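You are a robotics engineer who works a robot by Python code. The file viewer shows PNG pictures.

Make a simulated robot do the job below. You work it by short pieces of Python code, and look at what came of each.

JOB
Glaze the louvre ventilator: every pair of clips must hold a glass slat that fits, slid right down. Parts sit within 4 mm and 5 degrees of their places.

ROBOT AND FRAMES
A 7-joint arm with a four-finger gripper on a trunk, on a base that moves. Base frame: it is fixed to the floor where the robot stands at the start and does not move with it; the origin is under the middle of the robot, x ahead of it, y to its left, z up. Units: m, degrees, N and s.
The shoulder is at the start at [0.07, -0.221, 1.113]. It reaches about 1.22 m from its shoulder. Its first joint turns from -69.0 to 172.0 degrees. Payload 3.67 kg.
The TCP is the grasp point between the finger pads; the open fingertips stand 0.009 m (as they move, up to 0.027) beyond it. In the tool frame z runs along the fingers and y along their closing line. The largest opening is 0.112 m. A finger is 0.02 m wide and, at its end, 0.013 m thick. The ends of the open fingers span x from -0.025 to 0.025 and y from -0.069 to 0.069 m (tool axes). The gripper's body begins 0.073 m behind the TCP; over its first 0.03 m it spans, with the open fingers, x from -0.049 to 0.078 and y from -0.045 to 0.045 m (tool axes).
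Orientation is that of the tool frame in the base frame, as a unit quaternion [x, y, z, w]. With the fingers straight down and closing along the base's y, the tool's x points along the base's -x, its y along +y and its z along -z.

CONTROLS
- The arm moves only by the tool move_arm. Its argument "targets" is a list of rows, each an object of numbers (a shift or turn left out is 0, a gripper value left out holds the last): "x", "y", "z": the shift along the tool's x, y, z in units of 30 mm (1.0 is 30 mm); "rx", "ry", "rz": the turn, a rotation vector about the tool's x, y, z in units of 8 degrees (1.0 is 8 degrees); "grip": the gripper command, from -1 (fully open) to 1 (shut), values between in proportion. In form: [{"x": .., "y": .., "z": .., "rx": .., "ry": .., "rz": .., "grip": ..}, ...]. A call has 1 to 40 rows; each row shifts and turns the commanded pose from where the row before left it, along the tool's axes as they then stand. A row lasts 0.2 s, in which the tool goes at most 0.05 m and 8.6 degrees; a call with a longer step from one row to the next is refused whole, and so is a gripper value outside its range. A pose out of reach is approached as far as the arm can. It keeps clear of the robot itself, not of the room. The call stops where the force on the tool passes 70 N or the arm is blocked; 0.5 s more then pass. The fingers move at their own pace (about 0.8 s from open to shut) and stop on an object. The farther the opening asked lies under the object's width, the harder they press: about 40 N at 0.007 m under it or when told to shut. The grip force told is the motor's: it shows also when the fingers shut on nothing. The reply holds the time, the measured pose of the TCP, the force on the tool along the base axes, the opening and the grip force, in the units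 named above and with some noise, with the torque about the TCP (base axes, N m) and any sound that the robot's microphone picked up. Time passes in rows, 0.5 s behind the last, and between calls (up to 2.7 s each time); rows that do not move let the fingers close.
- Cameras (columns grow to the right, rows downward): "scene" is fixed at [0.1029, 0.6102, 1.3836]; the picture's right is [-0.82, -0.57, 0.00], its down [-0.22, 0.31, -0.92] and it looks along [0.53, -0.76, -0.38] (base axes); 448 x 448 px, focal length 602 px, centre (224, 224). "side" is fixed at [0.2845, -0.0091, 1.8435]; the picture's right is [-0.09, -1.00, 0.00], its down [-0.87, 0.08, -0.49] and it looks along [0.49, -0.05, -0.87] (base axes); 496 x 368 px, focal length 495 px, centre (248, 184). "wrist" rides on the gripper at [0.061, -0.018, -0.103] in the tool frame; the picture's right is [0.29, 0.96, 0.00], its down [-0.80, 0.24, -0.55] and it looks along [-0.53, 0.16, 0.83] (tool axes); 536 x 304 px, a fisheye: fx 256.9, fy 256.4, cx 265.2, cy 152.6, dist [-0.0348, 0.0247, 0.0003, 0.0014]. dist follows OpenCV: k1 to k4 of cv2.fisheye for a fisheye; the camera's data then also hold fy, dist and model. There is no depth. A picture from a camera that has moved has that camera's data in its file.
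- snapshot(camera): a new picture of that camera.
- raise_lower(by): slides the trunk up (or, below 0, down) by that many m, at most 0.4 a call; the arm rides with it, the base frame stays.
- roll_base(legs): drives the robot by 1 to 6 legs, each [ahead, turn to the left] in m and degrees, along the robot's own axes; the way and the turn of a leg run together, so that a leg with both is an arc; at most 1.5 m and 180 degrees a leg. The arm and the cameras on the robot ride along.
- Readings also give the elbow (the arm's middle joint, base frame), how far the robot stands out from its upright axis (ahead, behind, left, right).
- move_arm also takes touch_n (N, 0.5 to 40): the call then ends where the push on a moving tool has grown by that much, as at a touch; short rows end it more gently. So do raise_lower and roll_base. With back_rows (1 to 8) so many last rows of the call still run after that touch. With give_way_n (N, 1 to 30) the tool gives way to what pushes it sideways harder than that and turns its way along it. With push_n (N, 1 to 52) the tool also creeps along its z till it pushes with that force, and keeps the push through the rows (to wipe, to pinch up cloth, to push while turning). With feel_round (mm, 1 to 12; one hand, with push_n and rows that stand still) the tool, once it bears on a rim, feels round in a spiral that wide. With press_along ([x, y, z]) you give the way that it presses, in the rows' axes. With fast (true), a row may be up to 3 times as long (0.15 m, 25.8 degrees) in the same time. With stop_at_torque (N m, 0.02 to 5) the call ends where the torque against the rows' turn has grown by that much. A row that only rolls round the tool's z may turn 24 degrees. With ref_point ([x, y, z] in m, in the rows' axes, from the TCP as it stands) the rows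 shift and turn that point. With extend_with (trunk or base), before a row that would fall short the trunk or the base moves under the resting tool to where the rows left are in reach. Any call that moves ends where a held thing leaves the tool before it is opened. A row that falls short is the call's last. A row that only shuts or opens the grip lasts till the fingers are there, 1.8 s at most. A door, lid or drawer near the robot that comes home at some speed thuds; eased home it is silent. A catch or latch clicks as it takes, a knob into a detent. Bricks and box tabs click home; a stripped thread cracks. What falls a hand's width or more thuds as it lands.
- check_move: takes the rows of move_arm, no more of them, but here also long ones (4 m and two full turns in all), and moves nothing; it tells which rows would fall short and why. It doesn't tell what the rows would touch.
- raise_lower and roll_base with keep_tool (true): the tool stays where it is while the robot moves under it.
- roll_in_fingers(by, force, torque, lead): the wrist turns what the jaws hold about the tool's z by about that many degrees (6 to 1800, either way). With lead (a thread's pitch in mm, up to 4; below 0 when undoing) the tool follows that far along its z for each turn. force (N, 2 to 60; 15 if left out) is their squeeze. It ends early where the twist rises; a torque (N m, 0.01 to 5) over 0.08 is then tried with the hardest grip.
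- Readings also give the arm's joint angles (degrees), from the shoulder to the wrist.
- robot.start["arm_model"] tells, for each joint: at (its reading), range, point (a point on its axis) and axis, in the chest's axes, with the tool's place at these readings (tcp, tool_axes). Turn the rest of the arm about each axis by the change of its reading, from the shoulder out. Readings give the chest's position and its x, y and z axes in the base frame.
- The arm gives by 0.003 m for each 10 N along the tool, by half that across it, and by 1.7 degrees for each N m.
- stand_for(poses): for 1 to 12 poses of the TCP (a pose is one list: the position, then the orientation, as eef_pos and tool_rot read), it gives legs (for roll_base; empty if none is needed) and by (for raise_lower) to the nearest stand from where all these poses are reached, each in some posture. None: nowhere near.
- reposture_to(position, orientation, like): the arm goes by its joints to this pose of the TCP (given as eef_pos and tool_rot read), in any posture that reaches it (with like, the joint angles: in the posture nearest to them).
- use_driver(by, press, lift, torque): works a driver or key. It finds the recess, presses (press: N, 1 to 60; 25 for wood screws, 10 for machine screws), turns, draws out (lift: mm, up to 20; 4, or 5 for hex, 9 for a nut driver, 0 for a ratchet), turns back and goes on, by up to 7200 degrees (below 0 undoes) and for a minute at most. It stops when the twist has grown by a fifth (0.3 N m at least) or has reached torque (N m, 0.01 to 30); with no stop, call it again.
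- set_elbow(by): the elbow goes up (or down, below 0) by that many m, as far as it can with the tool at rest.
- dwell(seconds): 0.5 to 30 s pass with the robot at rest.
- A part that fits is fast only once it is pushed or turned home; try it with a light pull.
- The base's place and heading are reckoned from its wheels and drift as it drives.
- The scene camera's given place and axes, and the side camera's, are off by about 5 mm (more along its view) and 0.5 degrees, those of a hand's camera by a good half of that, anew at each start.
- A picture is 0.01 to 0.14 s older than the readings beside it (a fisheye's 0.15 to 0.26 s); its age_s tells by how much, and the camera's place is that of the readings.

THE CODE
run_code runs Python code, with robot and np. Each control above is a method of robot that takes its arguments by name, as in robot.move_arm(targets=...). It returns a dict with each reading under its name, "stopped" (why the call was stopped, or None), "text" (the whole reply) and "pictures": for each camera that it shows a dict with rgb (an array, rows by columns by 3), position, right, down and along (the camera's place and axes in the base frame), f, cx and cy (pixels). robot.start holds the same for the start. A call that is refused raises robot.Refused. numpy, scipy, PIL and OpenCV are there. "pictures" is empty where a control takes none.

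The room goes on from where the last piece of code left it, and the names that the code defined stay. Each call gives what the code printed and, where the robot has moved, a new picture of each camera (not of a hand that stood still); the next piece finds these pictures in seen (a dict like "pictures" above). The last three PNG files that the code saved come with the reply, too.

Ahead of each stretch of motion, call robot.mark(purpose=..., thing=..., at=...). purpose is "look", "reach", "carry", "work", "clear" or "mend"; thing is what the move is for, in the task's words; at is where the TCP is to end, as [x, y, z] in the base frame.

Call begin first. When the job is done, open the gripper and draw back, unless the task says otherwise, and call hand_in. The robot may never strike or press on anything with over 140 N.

Request:
begin()

```text
The code runs in /workdir/runs/start0.
time: 0.0
eef_pos: [0.4673, 0.2669, 1.2667]
tool_rot: [0.0, 1.0, 0.001, 0.001]
ft_force: [-0.2, -0.5, 0.3]
ft_torque: [0.03, -0.02, 0.0]
grip_width: 0.1121
grasp_force: 0.1
joint angles: [168.0, -8.7, 53.1, 94.6, -4.7, -71.3, 55.0]
elbow: [0.1985, -0.1146, 1.6057]
trunk travel left (down, up): [-0.561, 0.279]
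robot x, y, heading: [0.0005, 0.0008, 0.1]
stands out: [0.53, 0.28, 0.344, 0.3]
chest position: [-0.0003, -0.0, 1.1121]
chest axes: [[1.0, 0.0, -0.0001], [0.0, 1.0, 0.0001], [0.0001, -0.0001, 1.0]]
at 0 s; pictures: scene, wrist, side
```

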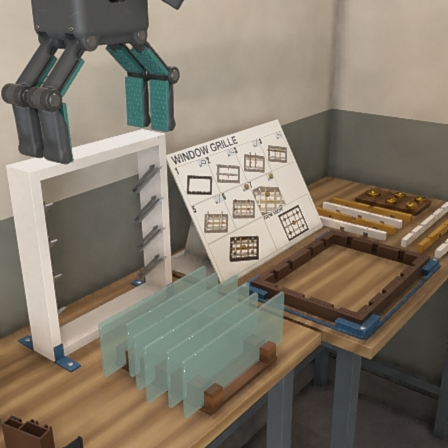

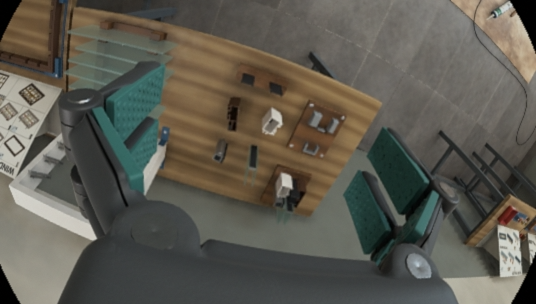

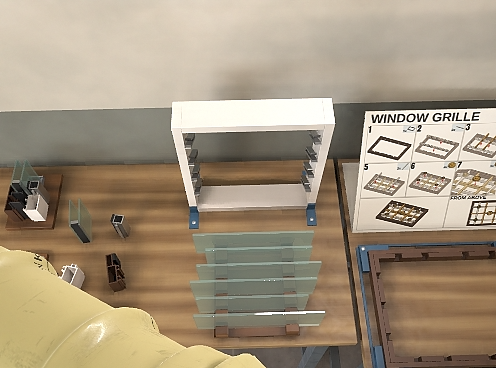

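```python
from PIL import Image
import cv2
s=robot.start
print(s.keys())
print(s['arm_model'])
for k,p in s['pictures'].items():
    print(k,{a:b for a,b in p.items() if a!='rgb'})
def crop(p,box,sc,name):
    im=Image.fromarray(p['rgb'] if isinstance(p,dict) else p).crop(box)
    im=im.resize((im.width*sc,im.height*sc),Image.BICUBIC); im.save(name)
crop(s['pictures']['side'],(160,85,350,235),6,'a.png')
crop(s['pictures']['side'],(170,215,350,350),6,'b.png')
crop(s['pictures']['scene'],(0,110,310,430),4,'c.png')
```

```text
dict_keys(['stopped', 'text', 'time', 'eef_pos', 'tool_rot', 'ft_force', 'ft_torque', 'grip_width', 'grasp_force', 'joint angles', 'elbow', 'trunk travel left (down, up)', 'robot x, y, heading', 'stands out', 'chest position', 'chest axes', 'pictures', 'arm_model'])
{'at': [167.98, -8.68, 53.12, 94.6, -4.72, -71.34, 54.99], 'range': [[-66.0, 170.0], [-23.0, 147.0], [-147.0, 147.0], [2.0, 144.0], [-164.0, 164.0], [-115.0, 115.0], [-172.0, 172.0]], 'point': [[0.0699, -0.1361, 0.0001], [0.0699, -0.2214, 0.0001], [0.102, -0.1979, 0.1509], [0.1974, -0.114, 0.494], [0.29, 0.013, 0.4794], [0.4675, 0.2663, 0.3751], [0.4675, 0.2663, 0.3201]], 'axis': [[0.0, -1.0, 0.0001], [0.9781, 0.0, -0.2081], [0.2057, 0.151, 0.9669], [-0.8012, 0.5933, 0.0778], [0.5436, 0.7761, -0.3197], [0.8191, -0.5737, 0.0001], [0.0002, 0.0001, -1.0]], 'slides': [False, False, False, False, False, False, False], 'tcp': [0.4675, 0.2664, 0.1536], 'tool_axes': [[-1.0, 0.0, -0.0002], [0.0, 1.0, 0.0001], [0.0002, 0.0001, -1.0]]}
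scene {'position': array([0.1029, 0.6102, 1.3836]), 'right': array([-0.822 , -0.5695,  0.    ]), 'down': array([-0.218 ,  0.3147, -0.9238]), 'along': array([ 0.5261, -0.7594, -0.3829]), 'f': 601.5, 'cx': 224.0, 'cy': 224.0, 'age_s': 0.054}
wrist {'position': array([0.4078, 0.2482, 1.3698]), 'right': array([-0.2886,  0.9575,  0.0018]), 'down': array([0.7973, 0.2392, 0.5541]), 'along': array([ 0.5301,  0.1614, -0.8324]), 'f': 256.9, 'cx': 265.2, 'cy': 152.6, 'fy': 256.4, 'dist': array([-0.0348,  0.0247,  0.0003,  0.0014]), 'model': 'fisheye', 'age_s': 0.185}
side {'position': array([ 0.2845, -0.0091,  1.8435]), 'right': array([-0.093 , -0.9957,  0.    ]), 'down': array([-0.8682,  0.0811, -0.4896]), 'along': array([ 0.4875, -0.0455, -0.8719]), 'f': 495.3, 'cx': 248.0, 'cy': 184.0, 'age_s': 0.044}
at 0 s; pictures: a.png, b.png, c.png
```

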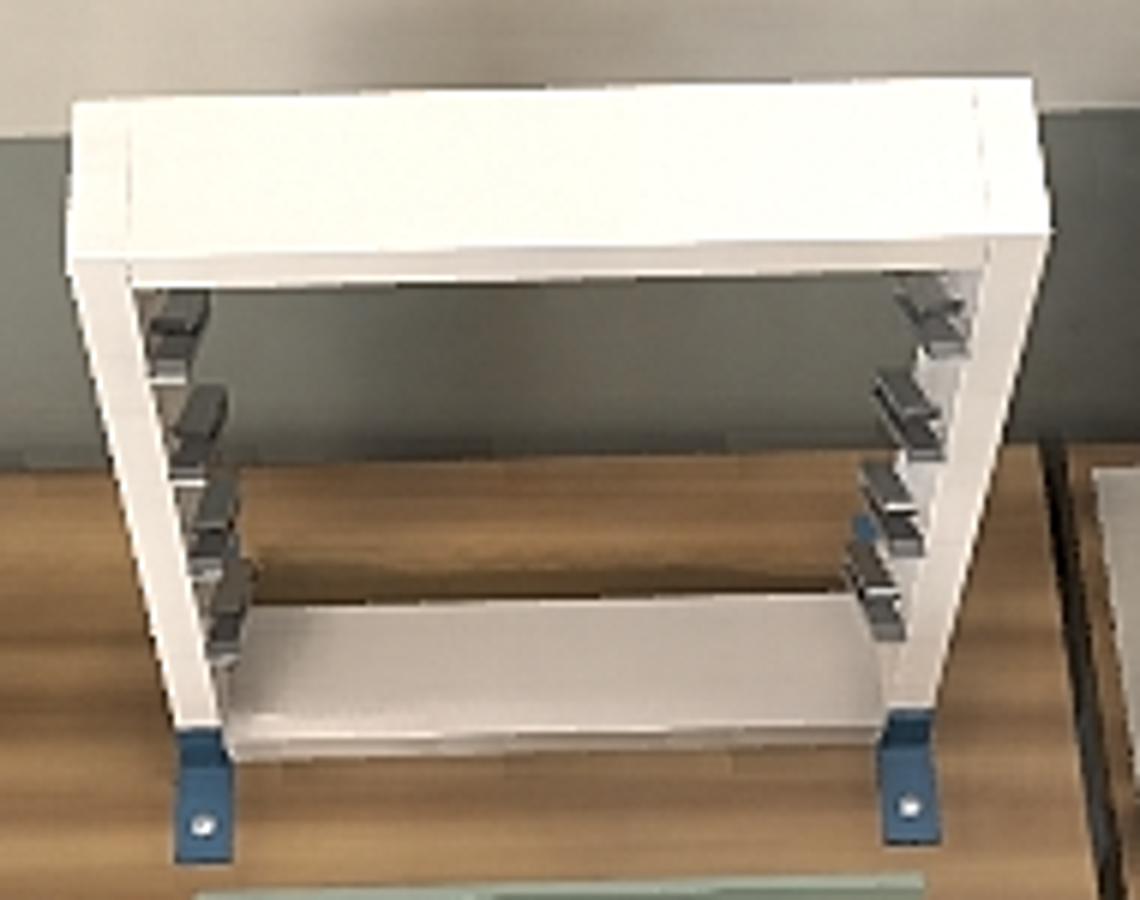

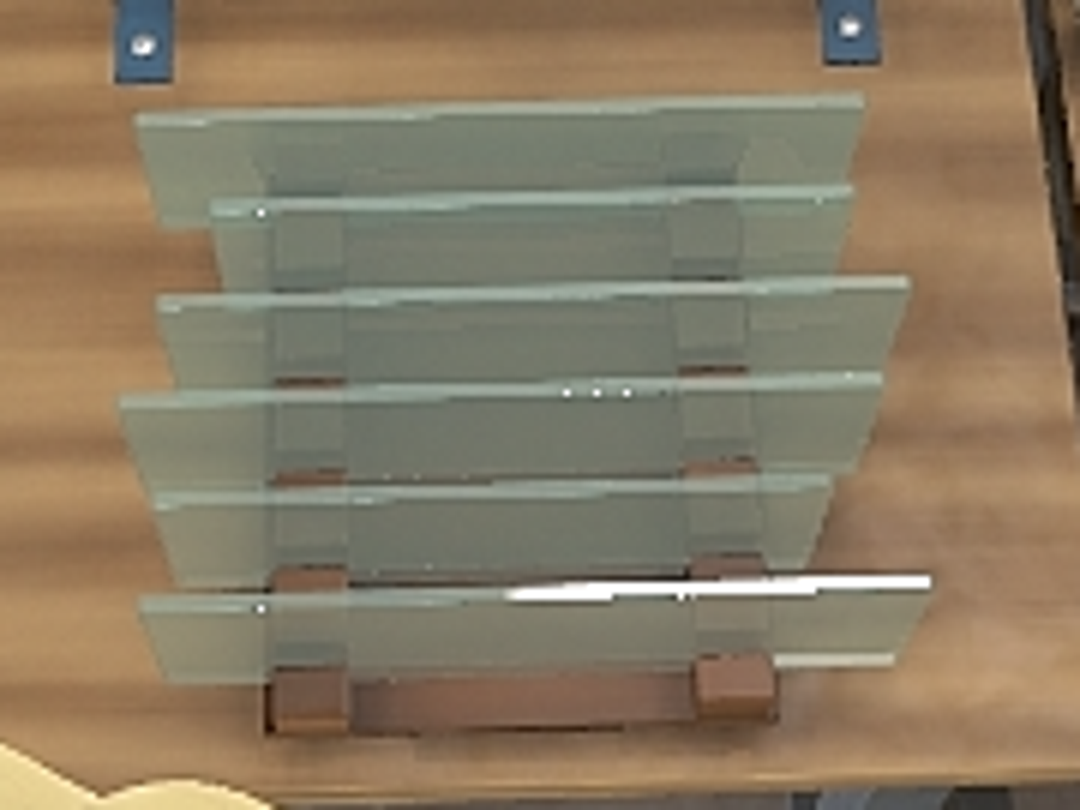

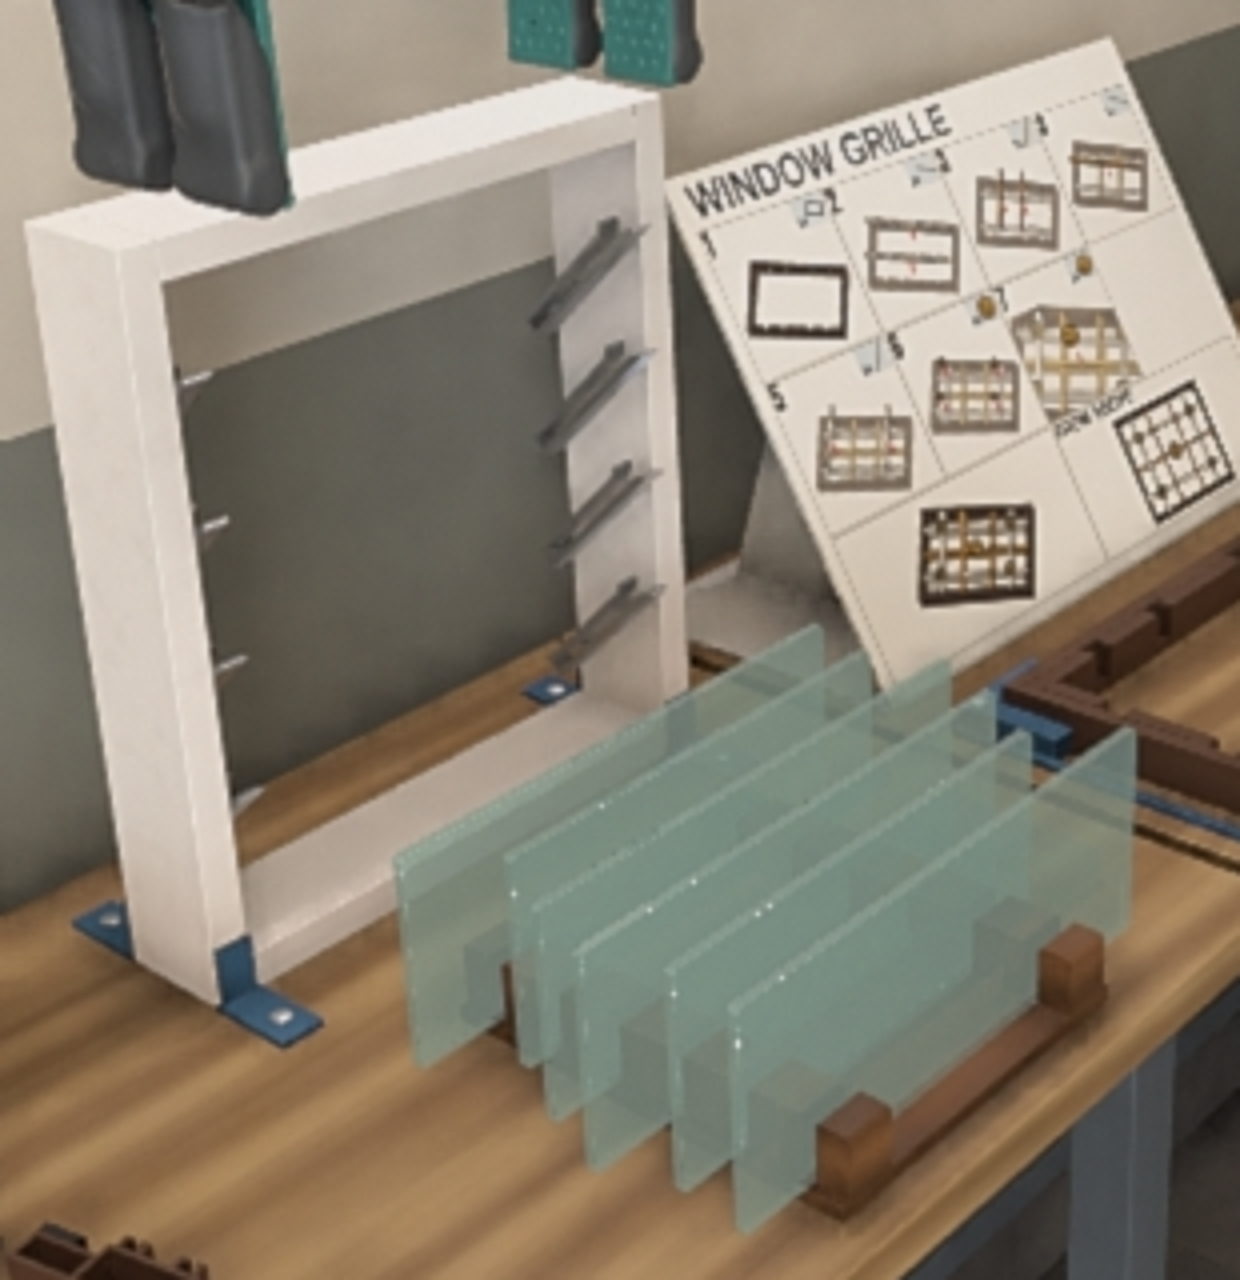

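```python
def avg(cam,n=10):
    ims=[]
    for i in range(n):
        r=robot.snapshot(camera=cam)
        p=r['pictures'][cam]; ims.append(p['rgb'].astype(np.float32))
    q=dict(p); q['f32']=np.mean(ims,0); q['rgb']=np.clip(q['f32']+.5,0,255).astype(np.uint8); q['sd']=np.std(ims,0).mean()
    return q
S0=avg('side',12); C0=avg('scene',12); W0=avg('wrist',8)
print(S0['sd'],C0['sd'],W0['sd'])
print({a:b for a,b in S0.items() if a not in('rgb','f32')})
def crop(p,box,sc,name,grid=0,gam=1.0,marks=None):
    a=p['rgb'] if isinstance(p,dict) else p
    im=Image.fromarray(a).crop(box)
    im=im.resize((im.width*sc,im.height*sc),Image.LANCZOS)
    a=np.array(im)
    if gam!=1: a=(255*(a/255.)**gam).astype(np.uint8)
    a=np.ascontiguousarray(a)
    if grid:
        for u in range((box[0]//grid+1)*grid,box[2],grid):
            x=int((u-box[0])*sc); cv2.line(a,(x,0),(x,8),(255,0,0),1); cv2.putText(a,str(u),(x-12,22),0,0.4,(255,0,0),1)
        for v in range((box[1]//grid+1)*grid,box[3],grid):
            y=int((v-box[1])*sc); cv2.line(a,(0,y),(8,y),(255,0,0),1); cv2.putText(a,str(v),(10,y+4),0,0.4,(255,0,0),1)
    if marks is not None:
        for m in marks:
            m=np.atleast_2d(m)
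            pts=((m-np.array(box[:2]))*sc)
            if len(m)==1: cv2.circle(a,tuple(int(round(x)) for x in pts[0]),2,(255,0,0),-1)
            else: cv2.polylines(a,[np.round(pts*16).astype(np.int32)],False,(255,0,0),1,cv2.LINE_AA,4)
    Image.fromarray(a).save(name)
crop(C0,(120,140,185,295),8,'a.png',10)
crop(S0,(290,120,340,210),12,'b.png',10)
crop(S0,(170,120,220,210),12,'c.png',10)
```

```text
0.7246353 0.7168 2.4634376
{'position': array([ 0.2845, -0.0091,  1.8435]), 'right': array([-0.093 , -0.9957,  0.    ]), 'down': array([-0.8682,  0.0811, -0.4896]), 'along': array([ 0.4875, -0.0455, -0.8719]), 'f': 495.3, 'cx': 248.0, 'cy': 184.0, 'age_s': 0.044, 'sd': np.float32(0.7246353)}
at 0 s; pictures: a.png, b.png, c.png
```

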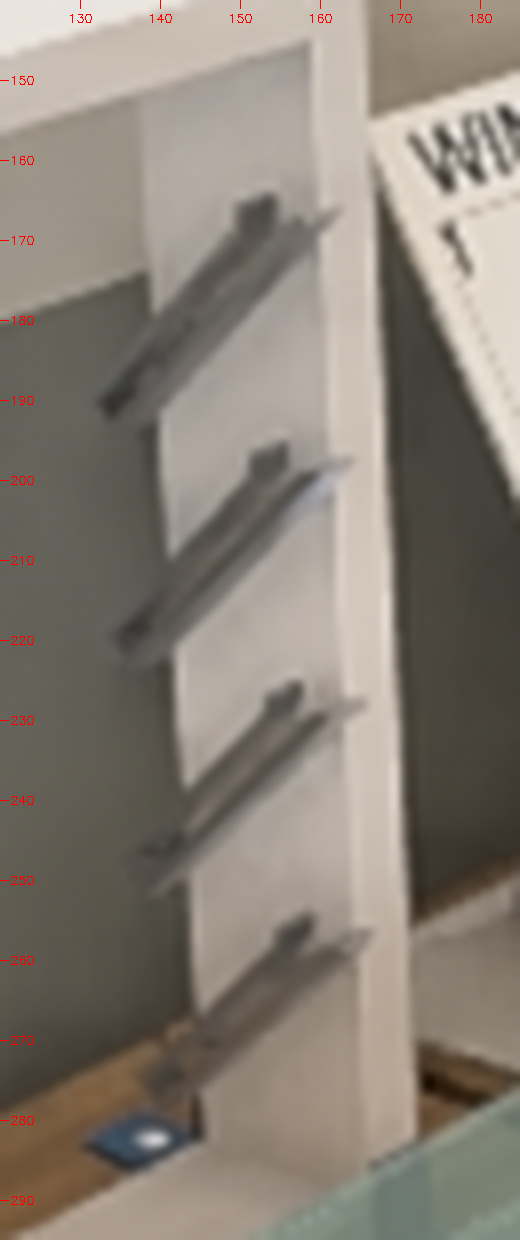

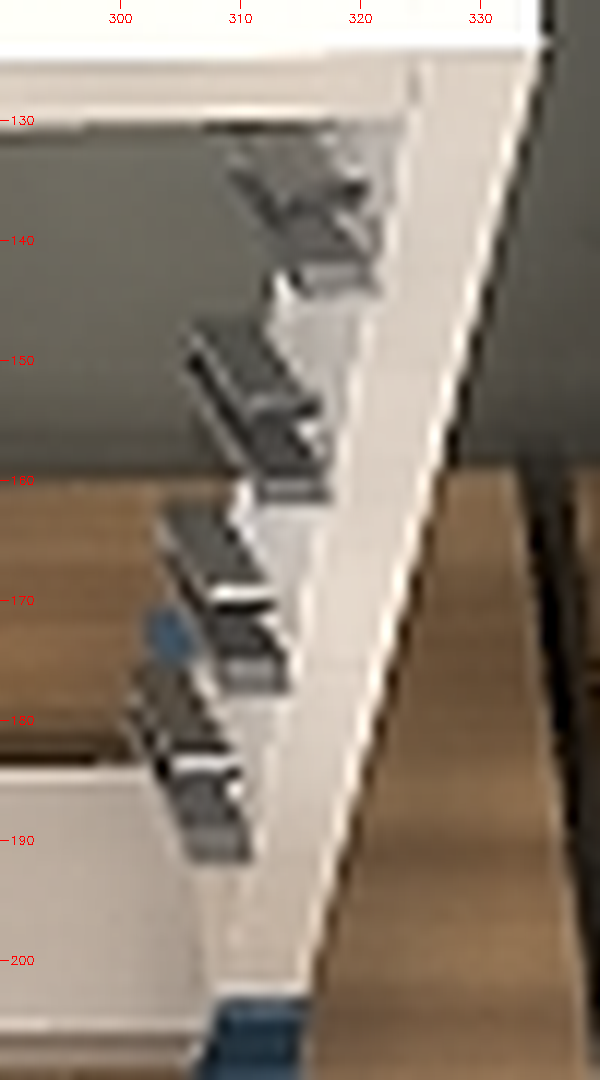

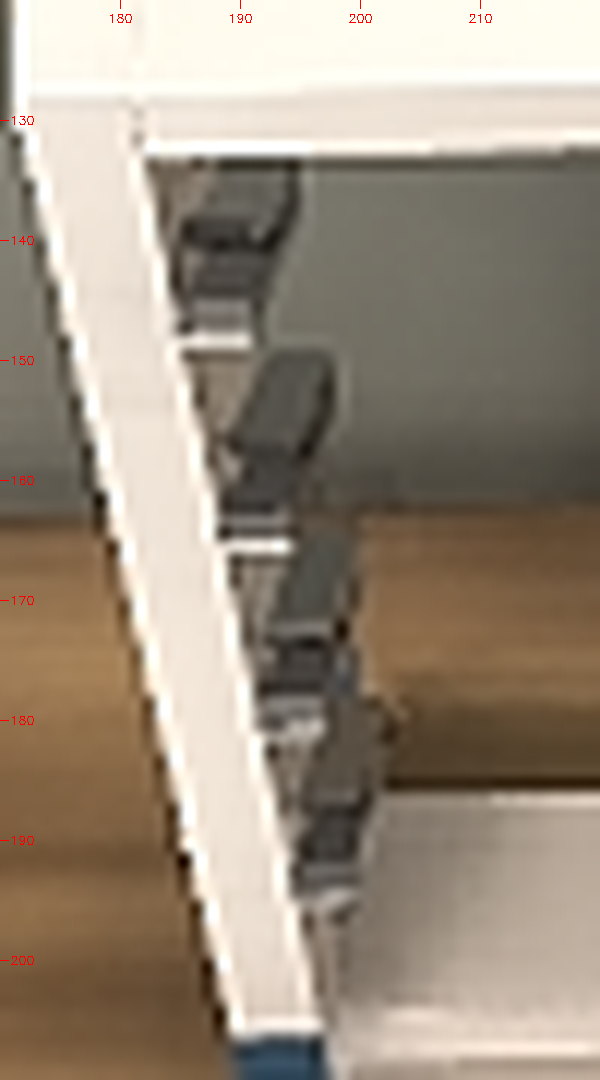

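```python
from scipy.spatial.transform import Rotation as Rot
from scipy.optimize import least_squares
np.set_printoptions(precision=4,suppress=True,linewidth=150)
def camR(p):
    M=np.array([p['right'],p['down'],p['along']]); U,_,V=np.linalg.svd(M); return U@V
def proj(p,X):
    X=np.atleast_2d(X); c=(X-p['position'])@camR(p).T
    if p.get('model')=='fisheye':
        r=np.hypot(c[:,0],c[:,1]); th=np.arctan2(r,c[:,2]); k=p['dist']
        td=th*(1+k[0]*th**2+k[1]*th**4+k[2]*th**6+k[3]*th**8)
        return np.c_[p['f']*td*c[:,0]/r+p['cx'],p['fy']*td*c[:,1]/r+p['cy']]
    return np.c_[p['f']*c[:,0]/c[:,2]+p['cx'],p['f']*c[:,1]/c[:,2]+p['cy']]
def ray(p,uv):
    if p.get('model')=='fisheye':
        x=(uv[0]-p['cx'])/p['f']; y=(uv[1]-p['cy'])/p['fy']; td=np.hypot(x,y); th=td;k=p['dist']
        for i in range(30): th=td/(1+k[0]*th**2+k[1]*th**4+k[2]*th**6+k[3]*th**8)
        d=np.array([np.sin(th)*x/td,np.sin(th)*y/td,np.cos(th)])
    else: d=np.array([(uv[0]-p['cx'])/p['f'],(uv[1]-p['cy'])/p['f'],1])
    d=camR(p).T@d; return d/np.linalg.norm(d)
def tri(*obs):
    A=np.zeros((3,3));b=np.zeros(3)
    for p,uv in obs:
        d=ray(p,uv); M=np.eye(3)-np.outer(d,d); A+=M; b+=M@p['position']
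    X=np.linalg.solve(A,b)
    return X,[ (proj(p,X)[0]-uv).round(1) for p,uv in obs]
def onplane(p,uv,ax,val):
    d=ray(p,uv); t=(val-p['position'][ax])/d[ax]; return p['position']+t*d
P={'tnl':((171.2,128.3),(30,172.5)),'tnr':((335,123.7),(165,133.7)),'tfl':((172.2,102.2),(6.2,165.5)),'tfr':((331.8,97.8),(142.5,128.7)),'bl':((193.8,222.5),(70.2,364))}
sb=lambda x,y:(170+x/6,215+y/6); cb=lambda x,y:(x/4,110+y/4)
L=[(136,121),(211,207),(157,303),(120,402),(152,500),(138,604)]
R=[(864,100),(853,190),(910,283),(882,380),(835,481),(931,582)]
Lc=[(397,860),(508,856),(534,906),(578,951),(670,969),(733,1007)]
Rc=[(820,625),(868,652),(948,659),(995,692),(1028,733),(1132,729)]
for i in range(6):
    P['L%d'%i]=(sb(*L[i]),cb(*Lc[i])); P['R%d'%i]=(sb(*R[i]),cb(*Rc[i]))
for k,(a,b) in P.items(): print(k,*tri((S0,a),(C0,b)))
crop(W0,(0,0,200,250),5,'a.png',10)
crop(C0,(90,255,295,425),6,'b.png',10)
crop(S0,(180,222,335,342),8,'c.png',10)
```

```text
tnl [0.8175 0.0792 1.1161] [array([0.3, 0.3]), array([-0.5, -0.2])]
tnr [ 0.8037 -0.215   1.1148] [array([-0.6, -0.8]), array([0.9, 0.4])]
tfl [0.8769 0.0763 1.1159] [array([0.3, 0.4]), array([-0.6, -0.3])]
tfr [ 0.8628 -0.2196  1.1151] [array([-0.5, -0.7]), array([0.8, 0.3])]
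bl [0.784  0.0722 0.7887] [array([-0.2, -0.3]), array([0.5, 0.2])]
L0 [0.7085 0.0684 0.8884] [array([-0.4, -0.6]), array([0.9, 0.3])]
R0 [ 0.6936 -0.1852  0.8885] [array([-0.6, -1. ]), array([1.2, 0.4])]
L1 [0.6736 0.044  0.89  ] [array([-0.5, -0.7]), array([1. , 0.3])]
R1 [ 0.6606 -0.1763  0.8881] [array([-0.6, -0.9]), array([1.1, 0.3])]
L2 [0.6411 0.0641 0.8903] [array([-0.6, -0.9]), array([1.4, 0.5])]
R2 [ 0.6257 -0.1898  0.889 ] [array([-0.7, -1.2]), array([1.5, 0.4])]
L3 [0.6075 0.0776 0.8912] [array([-0.6, -0.9]), array([1.4, 0.5])]
R3 [ 0.5922 -0.1751  0.8892] [array([-0.6, -0.9]), array([1.2, 0.3])]
L4 [0.5731 0.0682 0.8918] [array([-0.5, -0.8]), array([1.2, 0.4])]
R4 [ 0.5611 -0.1541  0.8882] [array([-0.9, -1.5]), array([1.9, 0.5])]
L5 [0.5398 0.0741 0.8927] [array([-0.6, -1. ]), array([1.5, 0.4])]
R5 [ 0.5252 -0.1795  0.8899] [array([-0.9, -1.6]), array([2. , 0.5])]
at 0 s; pictures: a.png, b.png, c.png
```

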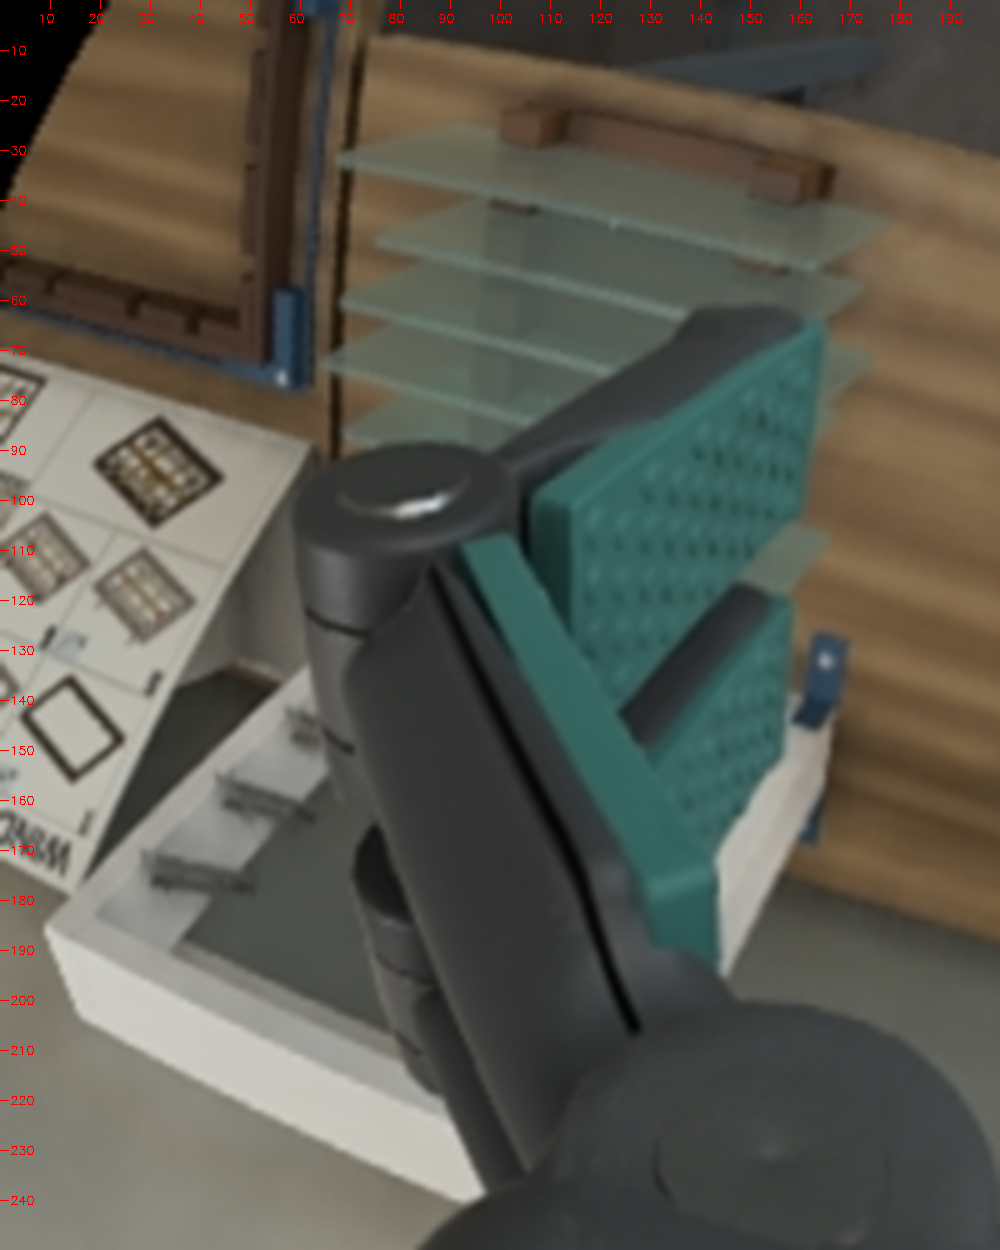

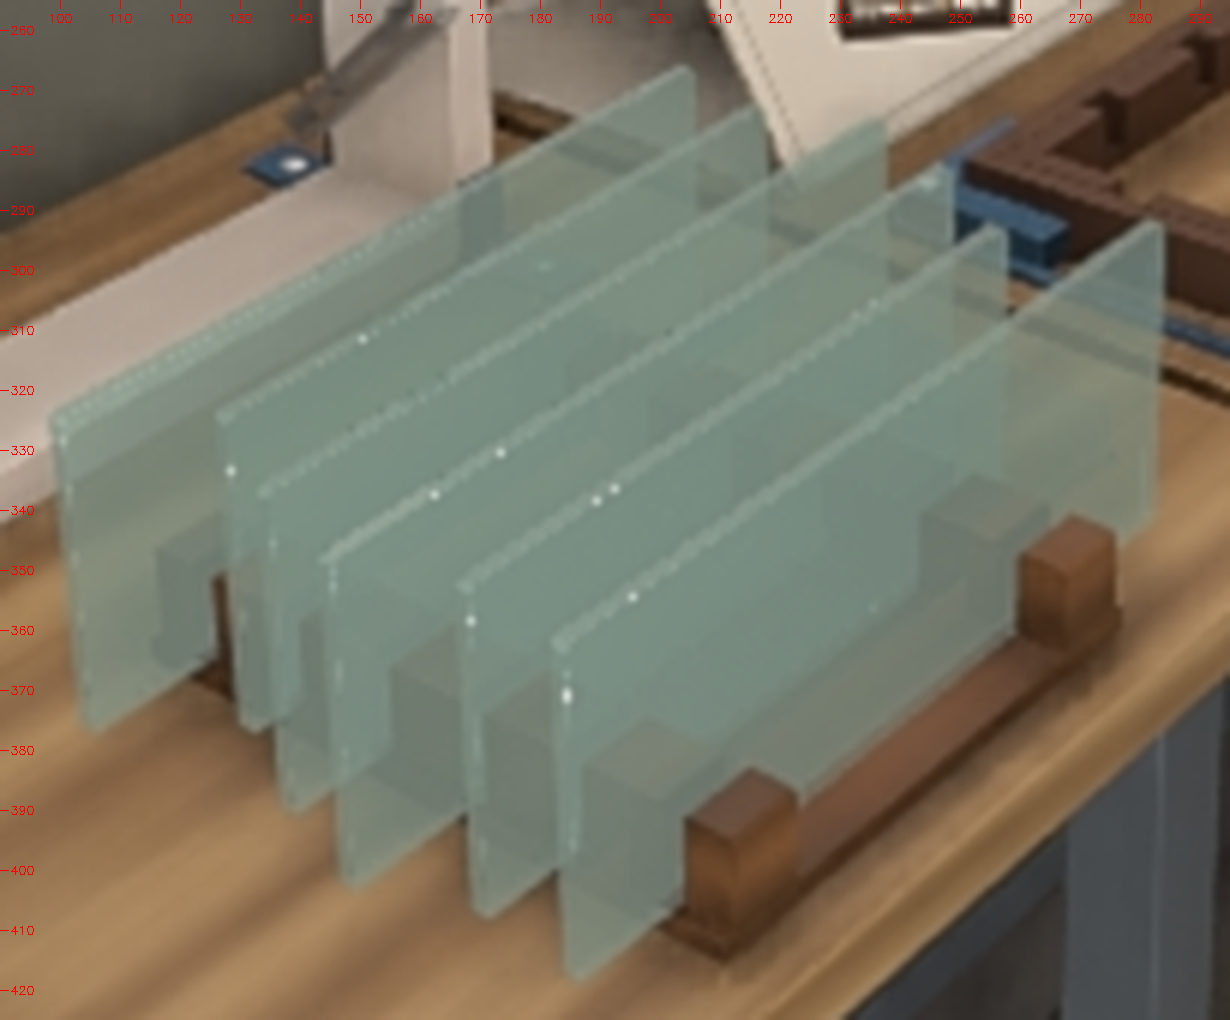

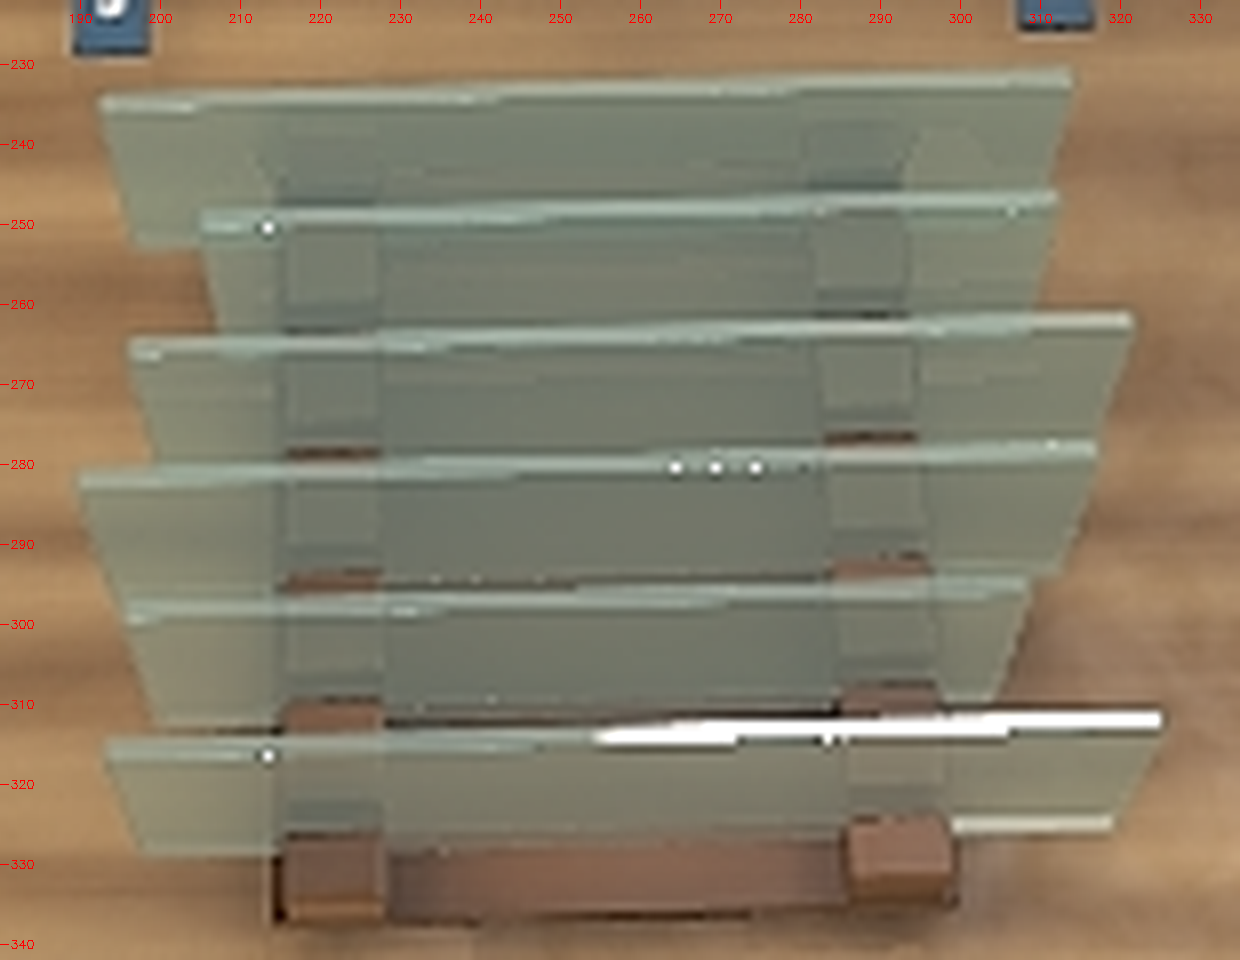

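```python
for a,b in zip([(321.7,144.5),(317.6,161.8),(314.2,177.7),(311,191.8)],[(162.5,166.2),(164.2,197.4),(165.6,227.7),(166.7,256.5)]):
    print('lower tip',*tri((S0,a),(C0,b)))
sc=lambda x,y:(120+x/8,140+y/8); ss=lambda x,y:(290+x/12,120+y/12)
for a,b in zip([(367,180),(320,397),(276,592),(240,760)],[(274,194),(287,440),(303,680),(313,913)]):
    print('upper tip',*tri((S0,ss(*a)),(C0,sc(*b))))
for a,b in zip([(188,320),(160,503),(130,665)],[(112,633),(130,857),(140,1075)]):
    print('upper far inner',*tri((S0,ss(*a)),(C0,sc(*b))))
for i,b in enumerate([(88,732),(250,732),(292,812),(352,886),(484,918),(577,982)]):
    X=tri((S0,P['L%d'%i][0]),(C0,P['L%d'%i][1]))[0]
    print('bottom',onplane(C0,(90+b[0]/6,255+b[1]/6),1,X[1]))
crop(C0,(125,158,170,228),16,'a.png',5)
crop(C0,(30,190,80,290),10,'b.png',5)
crop(C0,(0,0,200,180),5,'c.png',10)
```

```text
lower tip [ 0.7976 -0.197   1.0588] [array([-0.5, -0.7]), array([0.8, 0.3])]
lower tip [ 0.7962 -0.1965  0.9985] [array([-0.4, -0.6]), array([0.7, 0.3])]
lower tip [ 0.7952 -0.1964  0.9371] [array([-0.5, -0.7]), array([0.9, 0.3])]
lower tip [ 0.7945 -0.196   0.8765] [array([-0.6, -0.8]), array([1.1, 0.4])]
upper tip [ 0.8194 -0.1987  1.0584] [array([-0.4, -0.5]), array([0.6, 0.2])]
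upper tip [ 0.8174 -0.1978  0.9984] [array([-0.5, -0.7]), array([0.9, 0.3])]
upper tip [ 0.8153 -0.1971  0.9378] [array([-0.4, -0.6]), array([0.8, 0.3])]
upper tip [ 0.816  -0.1976  0.8754] [array([-0.4, -0.6]), array([0.7, 0.3])]
upper far inner [ 0.872  -0.1902  0.9395] [array([-0.2, -0.2]), array([0.3, 0.1])]
upper far inner [ 0.8706 -0.1906  0.8791] [array([-0.2, -0.3]), array([0.4, 0.2])]
upper far inner [ 0.8711 -0.1904  0.8177] [array([-0.3, -0.4]), array([0.6, 0.2])]
bottom [0.7091 0.0684 0.7926]
bottom [0.6738 0.044  0.7926]
bottom [0.6406 0.0641 0.7943]
bottom [0.6084 0.0776 0.7948]
bottom [0.5738 0.0682 0.7948]
bottom [0.5403 0.0741 0.7956]
at 0 s; pictures: a.png, b.png, c.png
```

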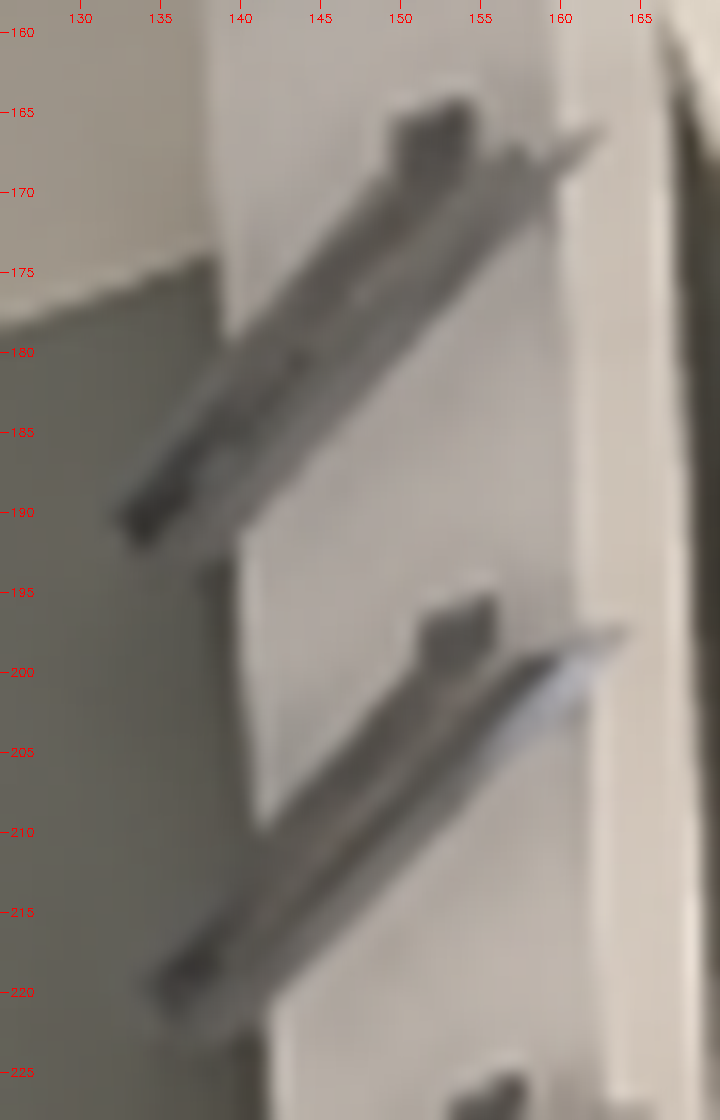

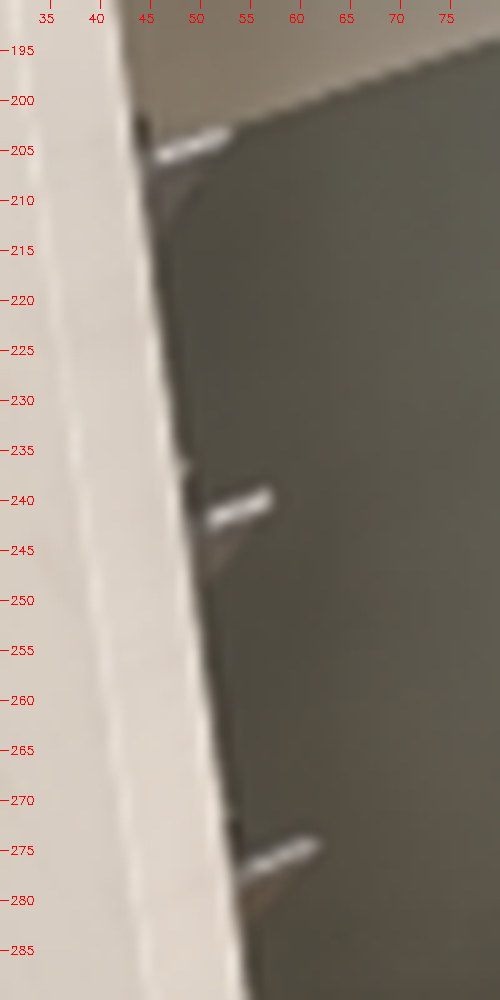

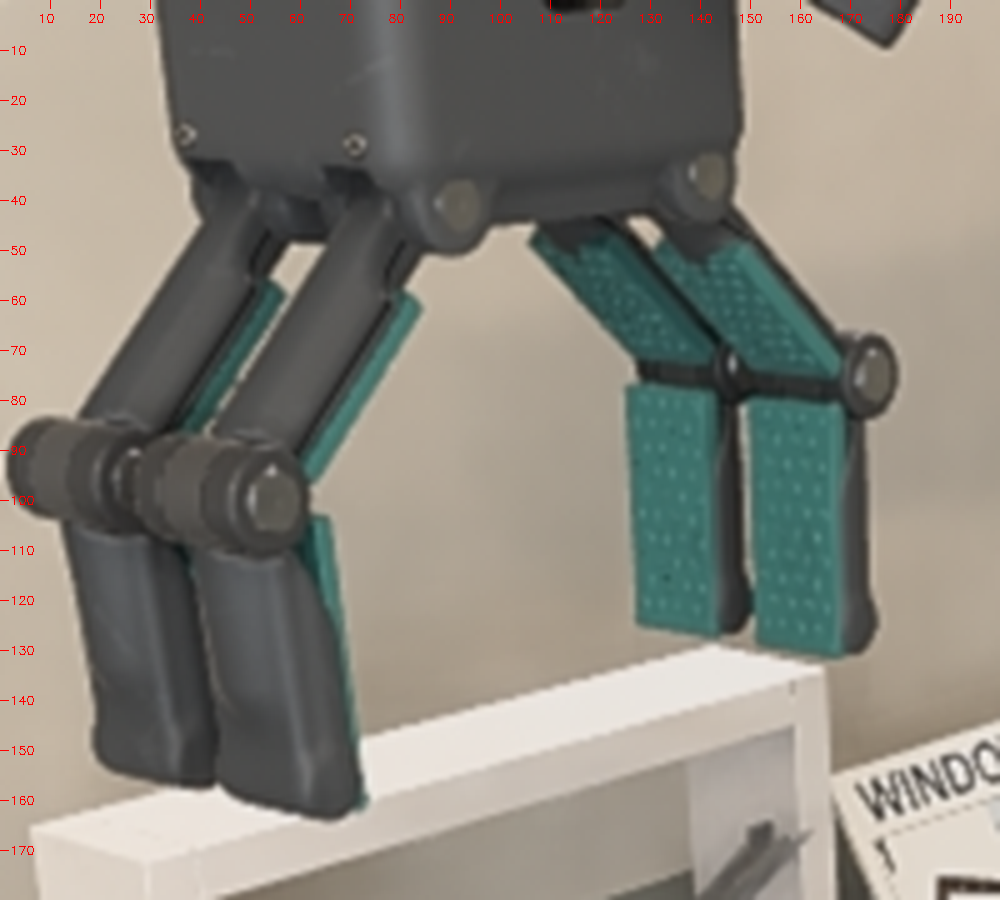

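```python
from scipy.spatial.transform import Slerp
from scipy.interpolate import CubicSpline, PchipInterpolator
last=robot.start
def pose(r=None):
    r=r or last
    return np.array(r['eef_pos'],float),Rot.from_quat(r['tool_rot'])
def ori(yaw,slope=90):
    # tool x along frame +y, tool z pointing ahead and 'slope' deg below level
    a=np.radians(slope); z=np.array([np.cos(a),0,-np.sin(a)]); x=np.array([0,1.,0]); y=np.cross(z,x)
    return Rot.from_euler('z',yaw,degrees=True)*Rot.from_matrix(np.c_[x,y,z])
def g_of(w): return float(np.clip(1-2*w/0.112,-1,1))
def to_rows(p0,R0,seq):
    rows=[]
    for p,Rr,g in seq:
        d=R0.inv().apply(p-p0)/0.03; rv=np.degrees((R0.inv()*Rr).as_rotvec())/8
        row=dict(x=float(d[0]),y=float(d[1]),z=float(d[2]),rx=float(rv[0]),ry=float(rv[1]),rz=float(rv[2]))
        if g is not None: row['grip']=float(g)
        rows.append(row); p0,R0=p,Rr
    return rows
def path(wps,step=0.035,rstep=6.5,g=None,start=None,ease=True):
    p0,R0=start or pose()
    Ps=np.array([p0]+[np.array(w[0],float) for w in wps]); Rs=Rot.concatenate([R0]+[w[1] for w in wps])
    c=[0]
    for i in range(len(wps)):
        c.append(c[-1]+max(np.linalg.norm(Ps[i+1]-Ps[i])/step,np.degrees((Rs[i].inv()*Rs[i+1]).magnitude())/rstep,1e-3))
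    c=np.array(c); f=PchipInterpolator(c,Ps); sl=Slerp(c,Rs)
    n=int(np.ceil(c[-1]))+(2 if ease and c[-1]>1 else 0)
    w=np.ones(n)
    if ease and n>=4: w[0]=w[-1]=.35; w[1]=w[-2]=.75
    t=np.minimum(np.cumsum(w)/w.sum()*c[-1],c[-1])
    seq=[(f(x),sl(x),None if g is None else g[0]+(g[1]-g[0])*x/c[-1]) for x in t]
    return to_rows(p0,R0,seq),seq
def show(r):
    p,Rr=pose(r); M=Rr.as_matrix()
    print('t',r['time'],'stopped',r['stopped'],'pos',p,'yaw %.2f roll %.2f slope %.2f'%(np.degrees(np.arctan2(-M[0,0],M[1,0])),np.degrees(np.arcsin(M[2,0])),np.degrees(np.arctan2(-M[2,2],M[2,1]))))
    print(' F',r['ft_force'],'T',r['ft_torque'],'w',r['grip_width'],'gf',r['grasp_force'],'q',r['joint angles'],'elbow',r['elbow'])
def mv(rows,**k):
    global last
    last=robot.move_arm(targets=rows,**k); show(last); return last
rows,seq=path([((0.60,0.03,1.13),ori(-3.2)),((0.701,-0.058,0.95),ori(-3.2))])
print(len(rows)); print(robot.check_move(targets=rows)['text'])
# hand-eye from the start data
p0,R0=pose(); HE_p=np.array([0.061,-0.018,-0.103]); HE_R=(camR(W0)@R0.as_matrix())
print(R0.inv().apply(W0['position']-p0),HE_R)
def wcam(p,Rr):
    q={k:W0[k] for k in('f','fy','cx','cy','dist','model')}; M=HE_R@Rr.as_matrix().T
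    q.update(position=np.array(p)+Rr.apply(HE_p),right=M[0],down=M[1],along=M[2]); return q
pts=np.array([[.797,-.197,1.058],[.795,-.196,.876],[.81,.06,1.058],[.81,.06,.876],[.8037,-.215,1.115],[.8175,.079,1.116],[.7085,.068,.888],[.6936,-.185,.888],[.54,.074,.89],[.525,-.18,.89]])
for p in [(0.60,0.03,1.13),(0.66,-0.02,1.06),(0.701,-0.058,0.95)]:
    print(p,proj(wcam(p,ori(-3.2)),pts).round(0).tolist())
```

```text
23
every row is in reach
[ 0.0593 -0.0185 -0.1033] [[ 0.2886  0.9575 -0.0005]
 [-0.7984  0.2403 -0.5521]
 [-0.5284  0.1597  0.8338]]
(0.6, 0.03, 1.13) [[359.0, 274.0], [335.0, 192.0], [476.0, 126.0], [400.0, 71.0], [364.0, 312.0], [527.0, 142.0], [348.0, 46.0], [288.0, 184.0], [227.0, 10.0], [193.0, 164.0]]
(0.66, -0.02, 1.06) [[348.0, 303.0], [323.0, 194.0], [523.0, 89.0], [402.0, 35.0], [354.0, 353.0], [618.0, 108.0], [330.0, -2.0], [261.0, 182.0], [173.0, -39.0], [145.0, 157.0]]
(0.701, -0.058, 0.95) [[346.0, 402.0], [318.0, 230.0], [792.0, 79.0], [441.0, -4.0], [349.0, 467.0], [1190.0, 150.0], [325.0, -77.0], [226.0, 218.0], [81.0, -104.0], [75.0, 179.0]]
at 0 s; pictures: scene, wrist, side
```

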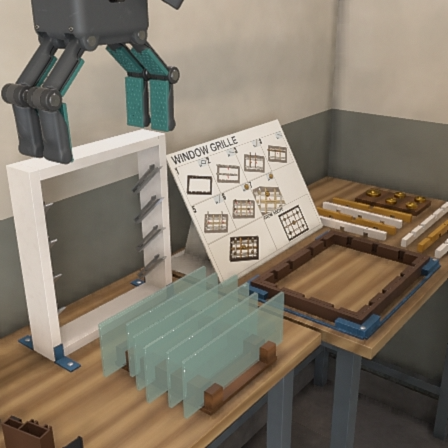

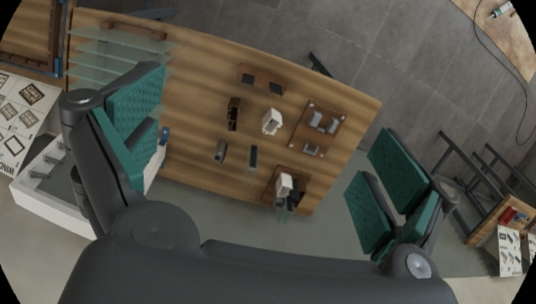

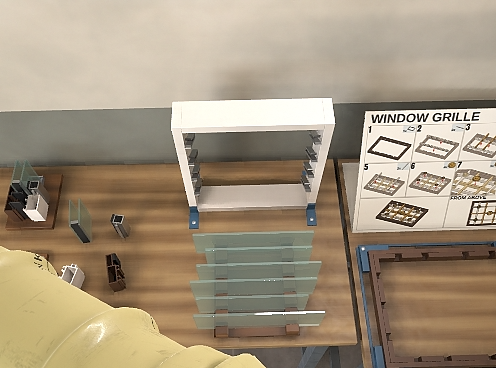

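```python
sq=[(np.array(p),ori(-3.2,s_),None) for p,s_ in [((0.6,0.03,1.13),90),((.701,-.058,.89),90),((.69,-.058,1.01),90),((.70,-.058,.98),45),((.80,-.065,.88),45),((.70,-.058,.98),45),((.53,-.05,.89),90),((.70,-.058,1.16),45),((.80,-.065,1.06),45)]]
print(robot.check_move(targets=to_rows(*pose(),sq))['text'])
robot.mark(purpose='reach',thing='glass slat (farthest long one in the rack)',at=[0.701,-0.058,0.89])
rows,seq=path([((0.60,0.045,1.12),ori(-3.2))],g=(-1,g_of(0.024)))
mv(rows)
V=[dict(r=robot.start,W=W0,S=S0,C=C0)]
def look(n=6):
    global last
    v=dict(W=avg('wrist',n+2),S=avg('side',4),C=avg('scene',4))
    rs=[robot.snapshot(camera='side') for i in range(1)]
    v['r']=last; v['snap']=rs[0]; V.append(v); return v
v=look(); print(v['snap'].keys(), v['snap']['text'])
crop(v['W'],(0,0,536,304),3,'a.png',20)
```

```text
would fall short: row 7, 8 (row 7: joint 6, 7 at its end (1 is at the shoulder); short by 0.076 m and 18.0 degrees; another posture of the arm reaches the last pose; with extend_with the robot looks for a place from which the rows are in reach)
t 4.3 stopped None pos [0.5998 0.0432 1.1201] yaw -3.16 roll -0.01 slope 90.49
 F [-0.4, -0.4, -0.6] T [-0.05, -0.01, -0.01] w 0.0234 gf 0.1 q [161.0, -0.8, 31.3, 109.8, -11.2, -54.3, 129.9] elbow [0.2715, -0.1948, 1.5953]
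dict_keys(['stopped', 'text', 'taken', 'pictures']) taken
at 4 s; pictures: scene, wrist, side, a.png
```

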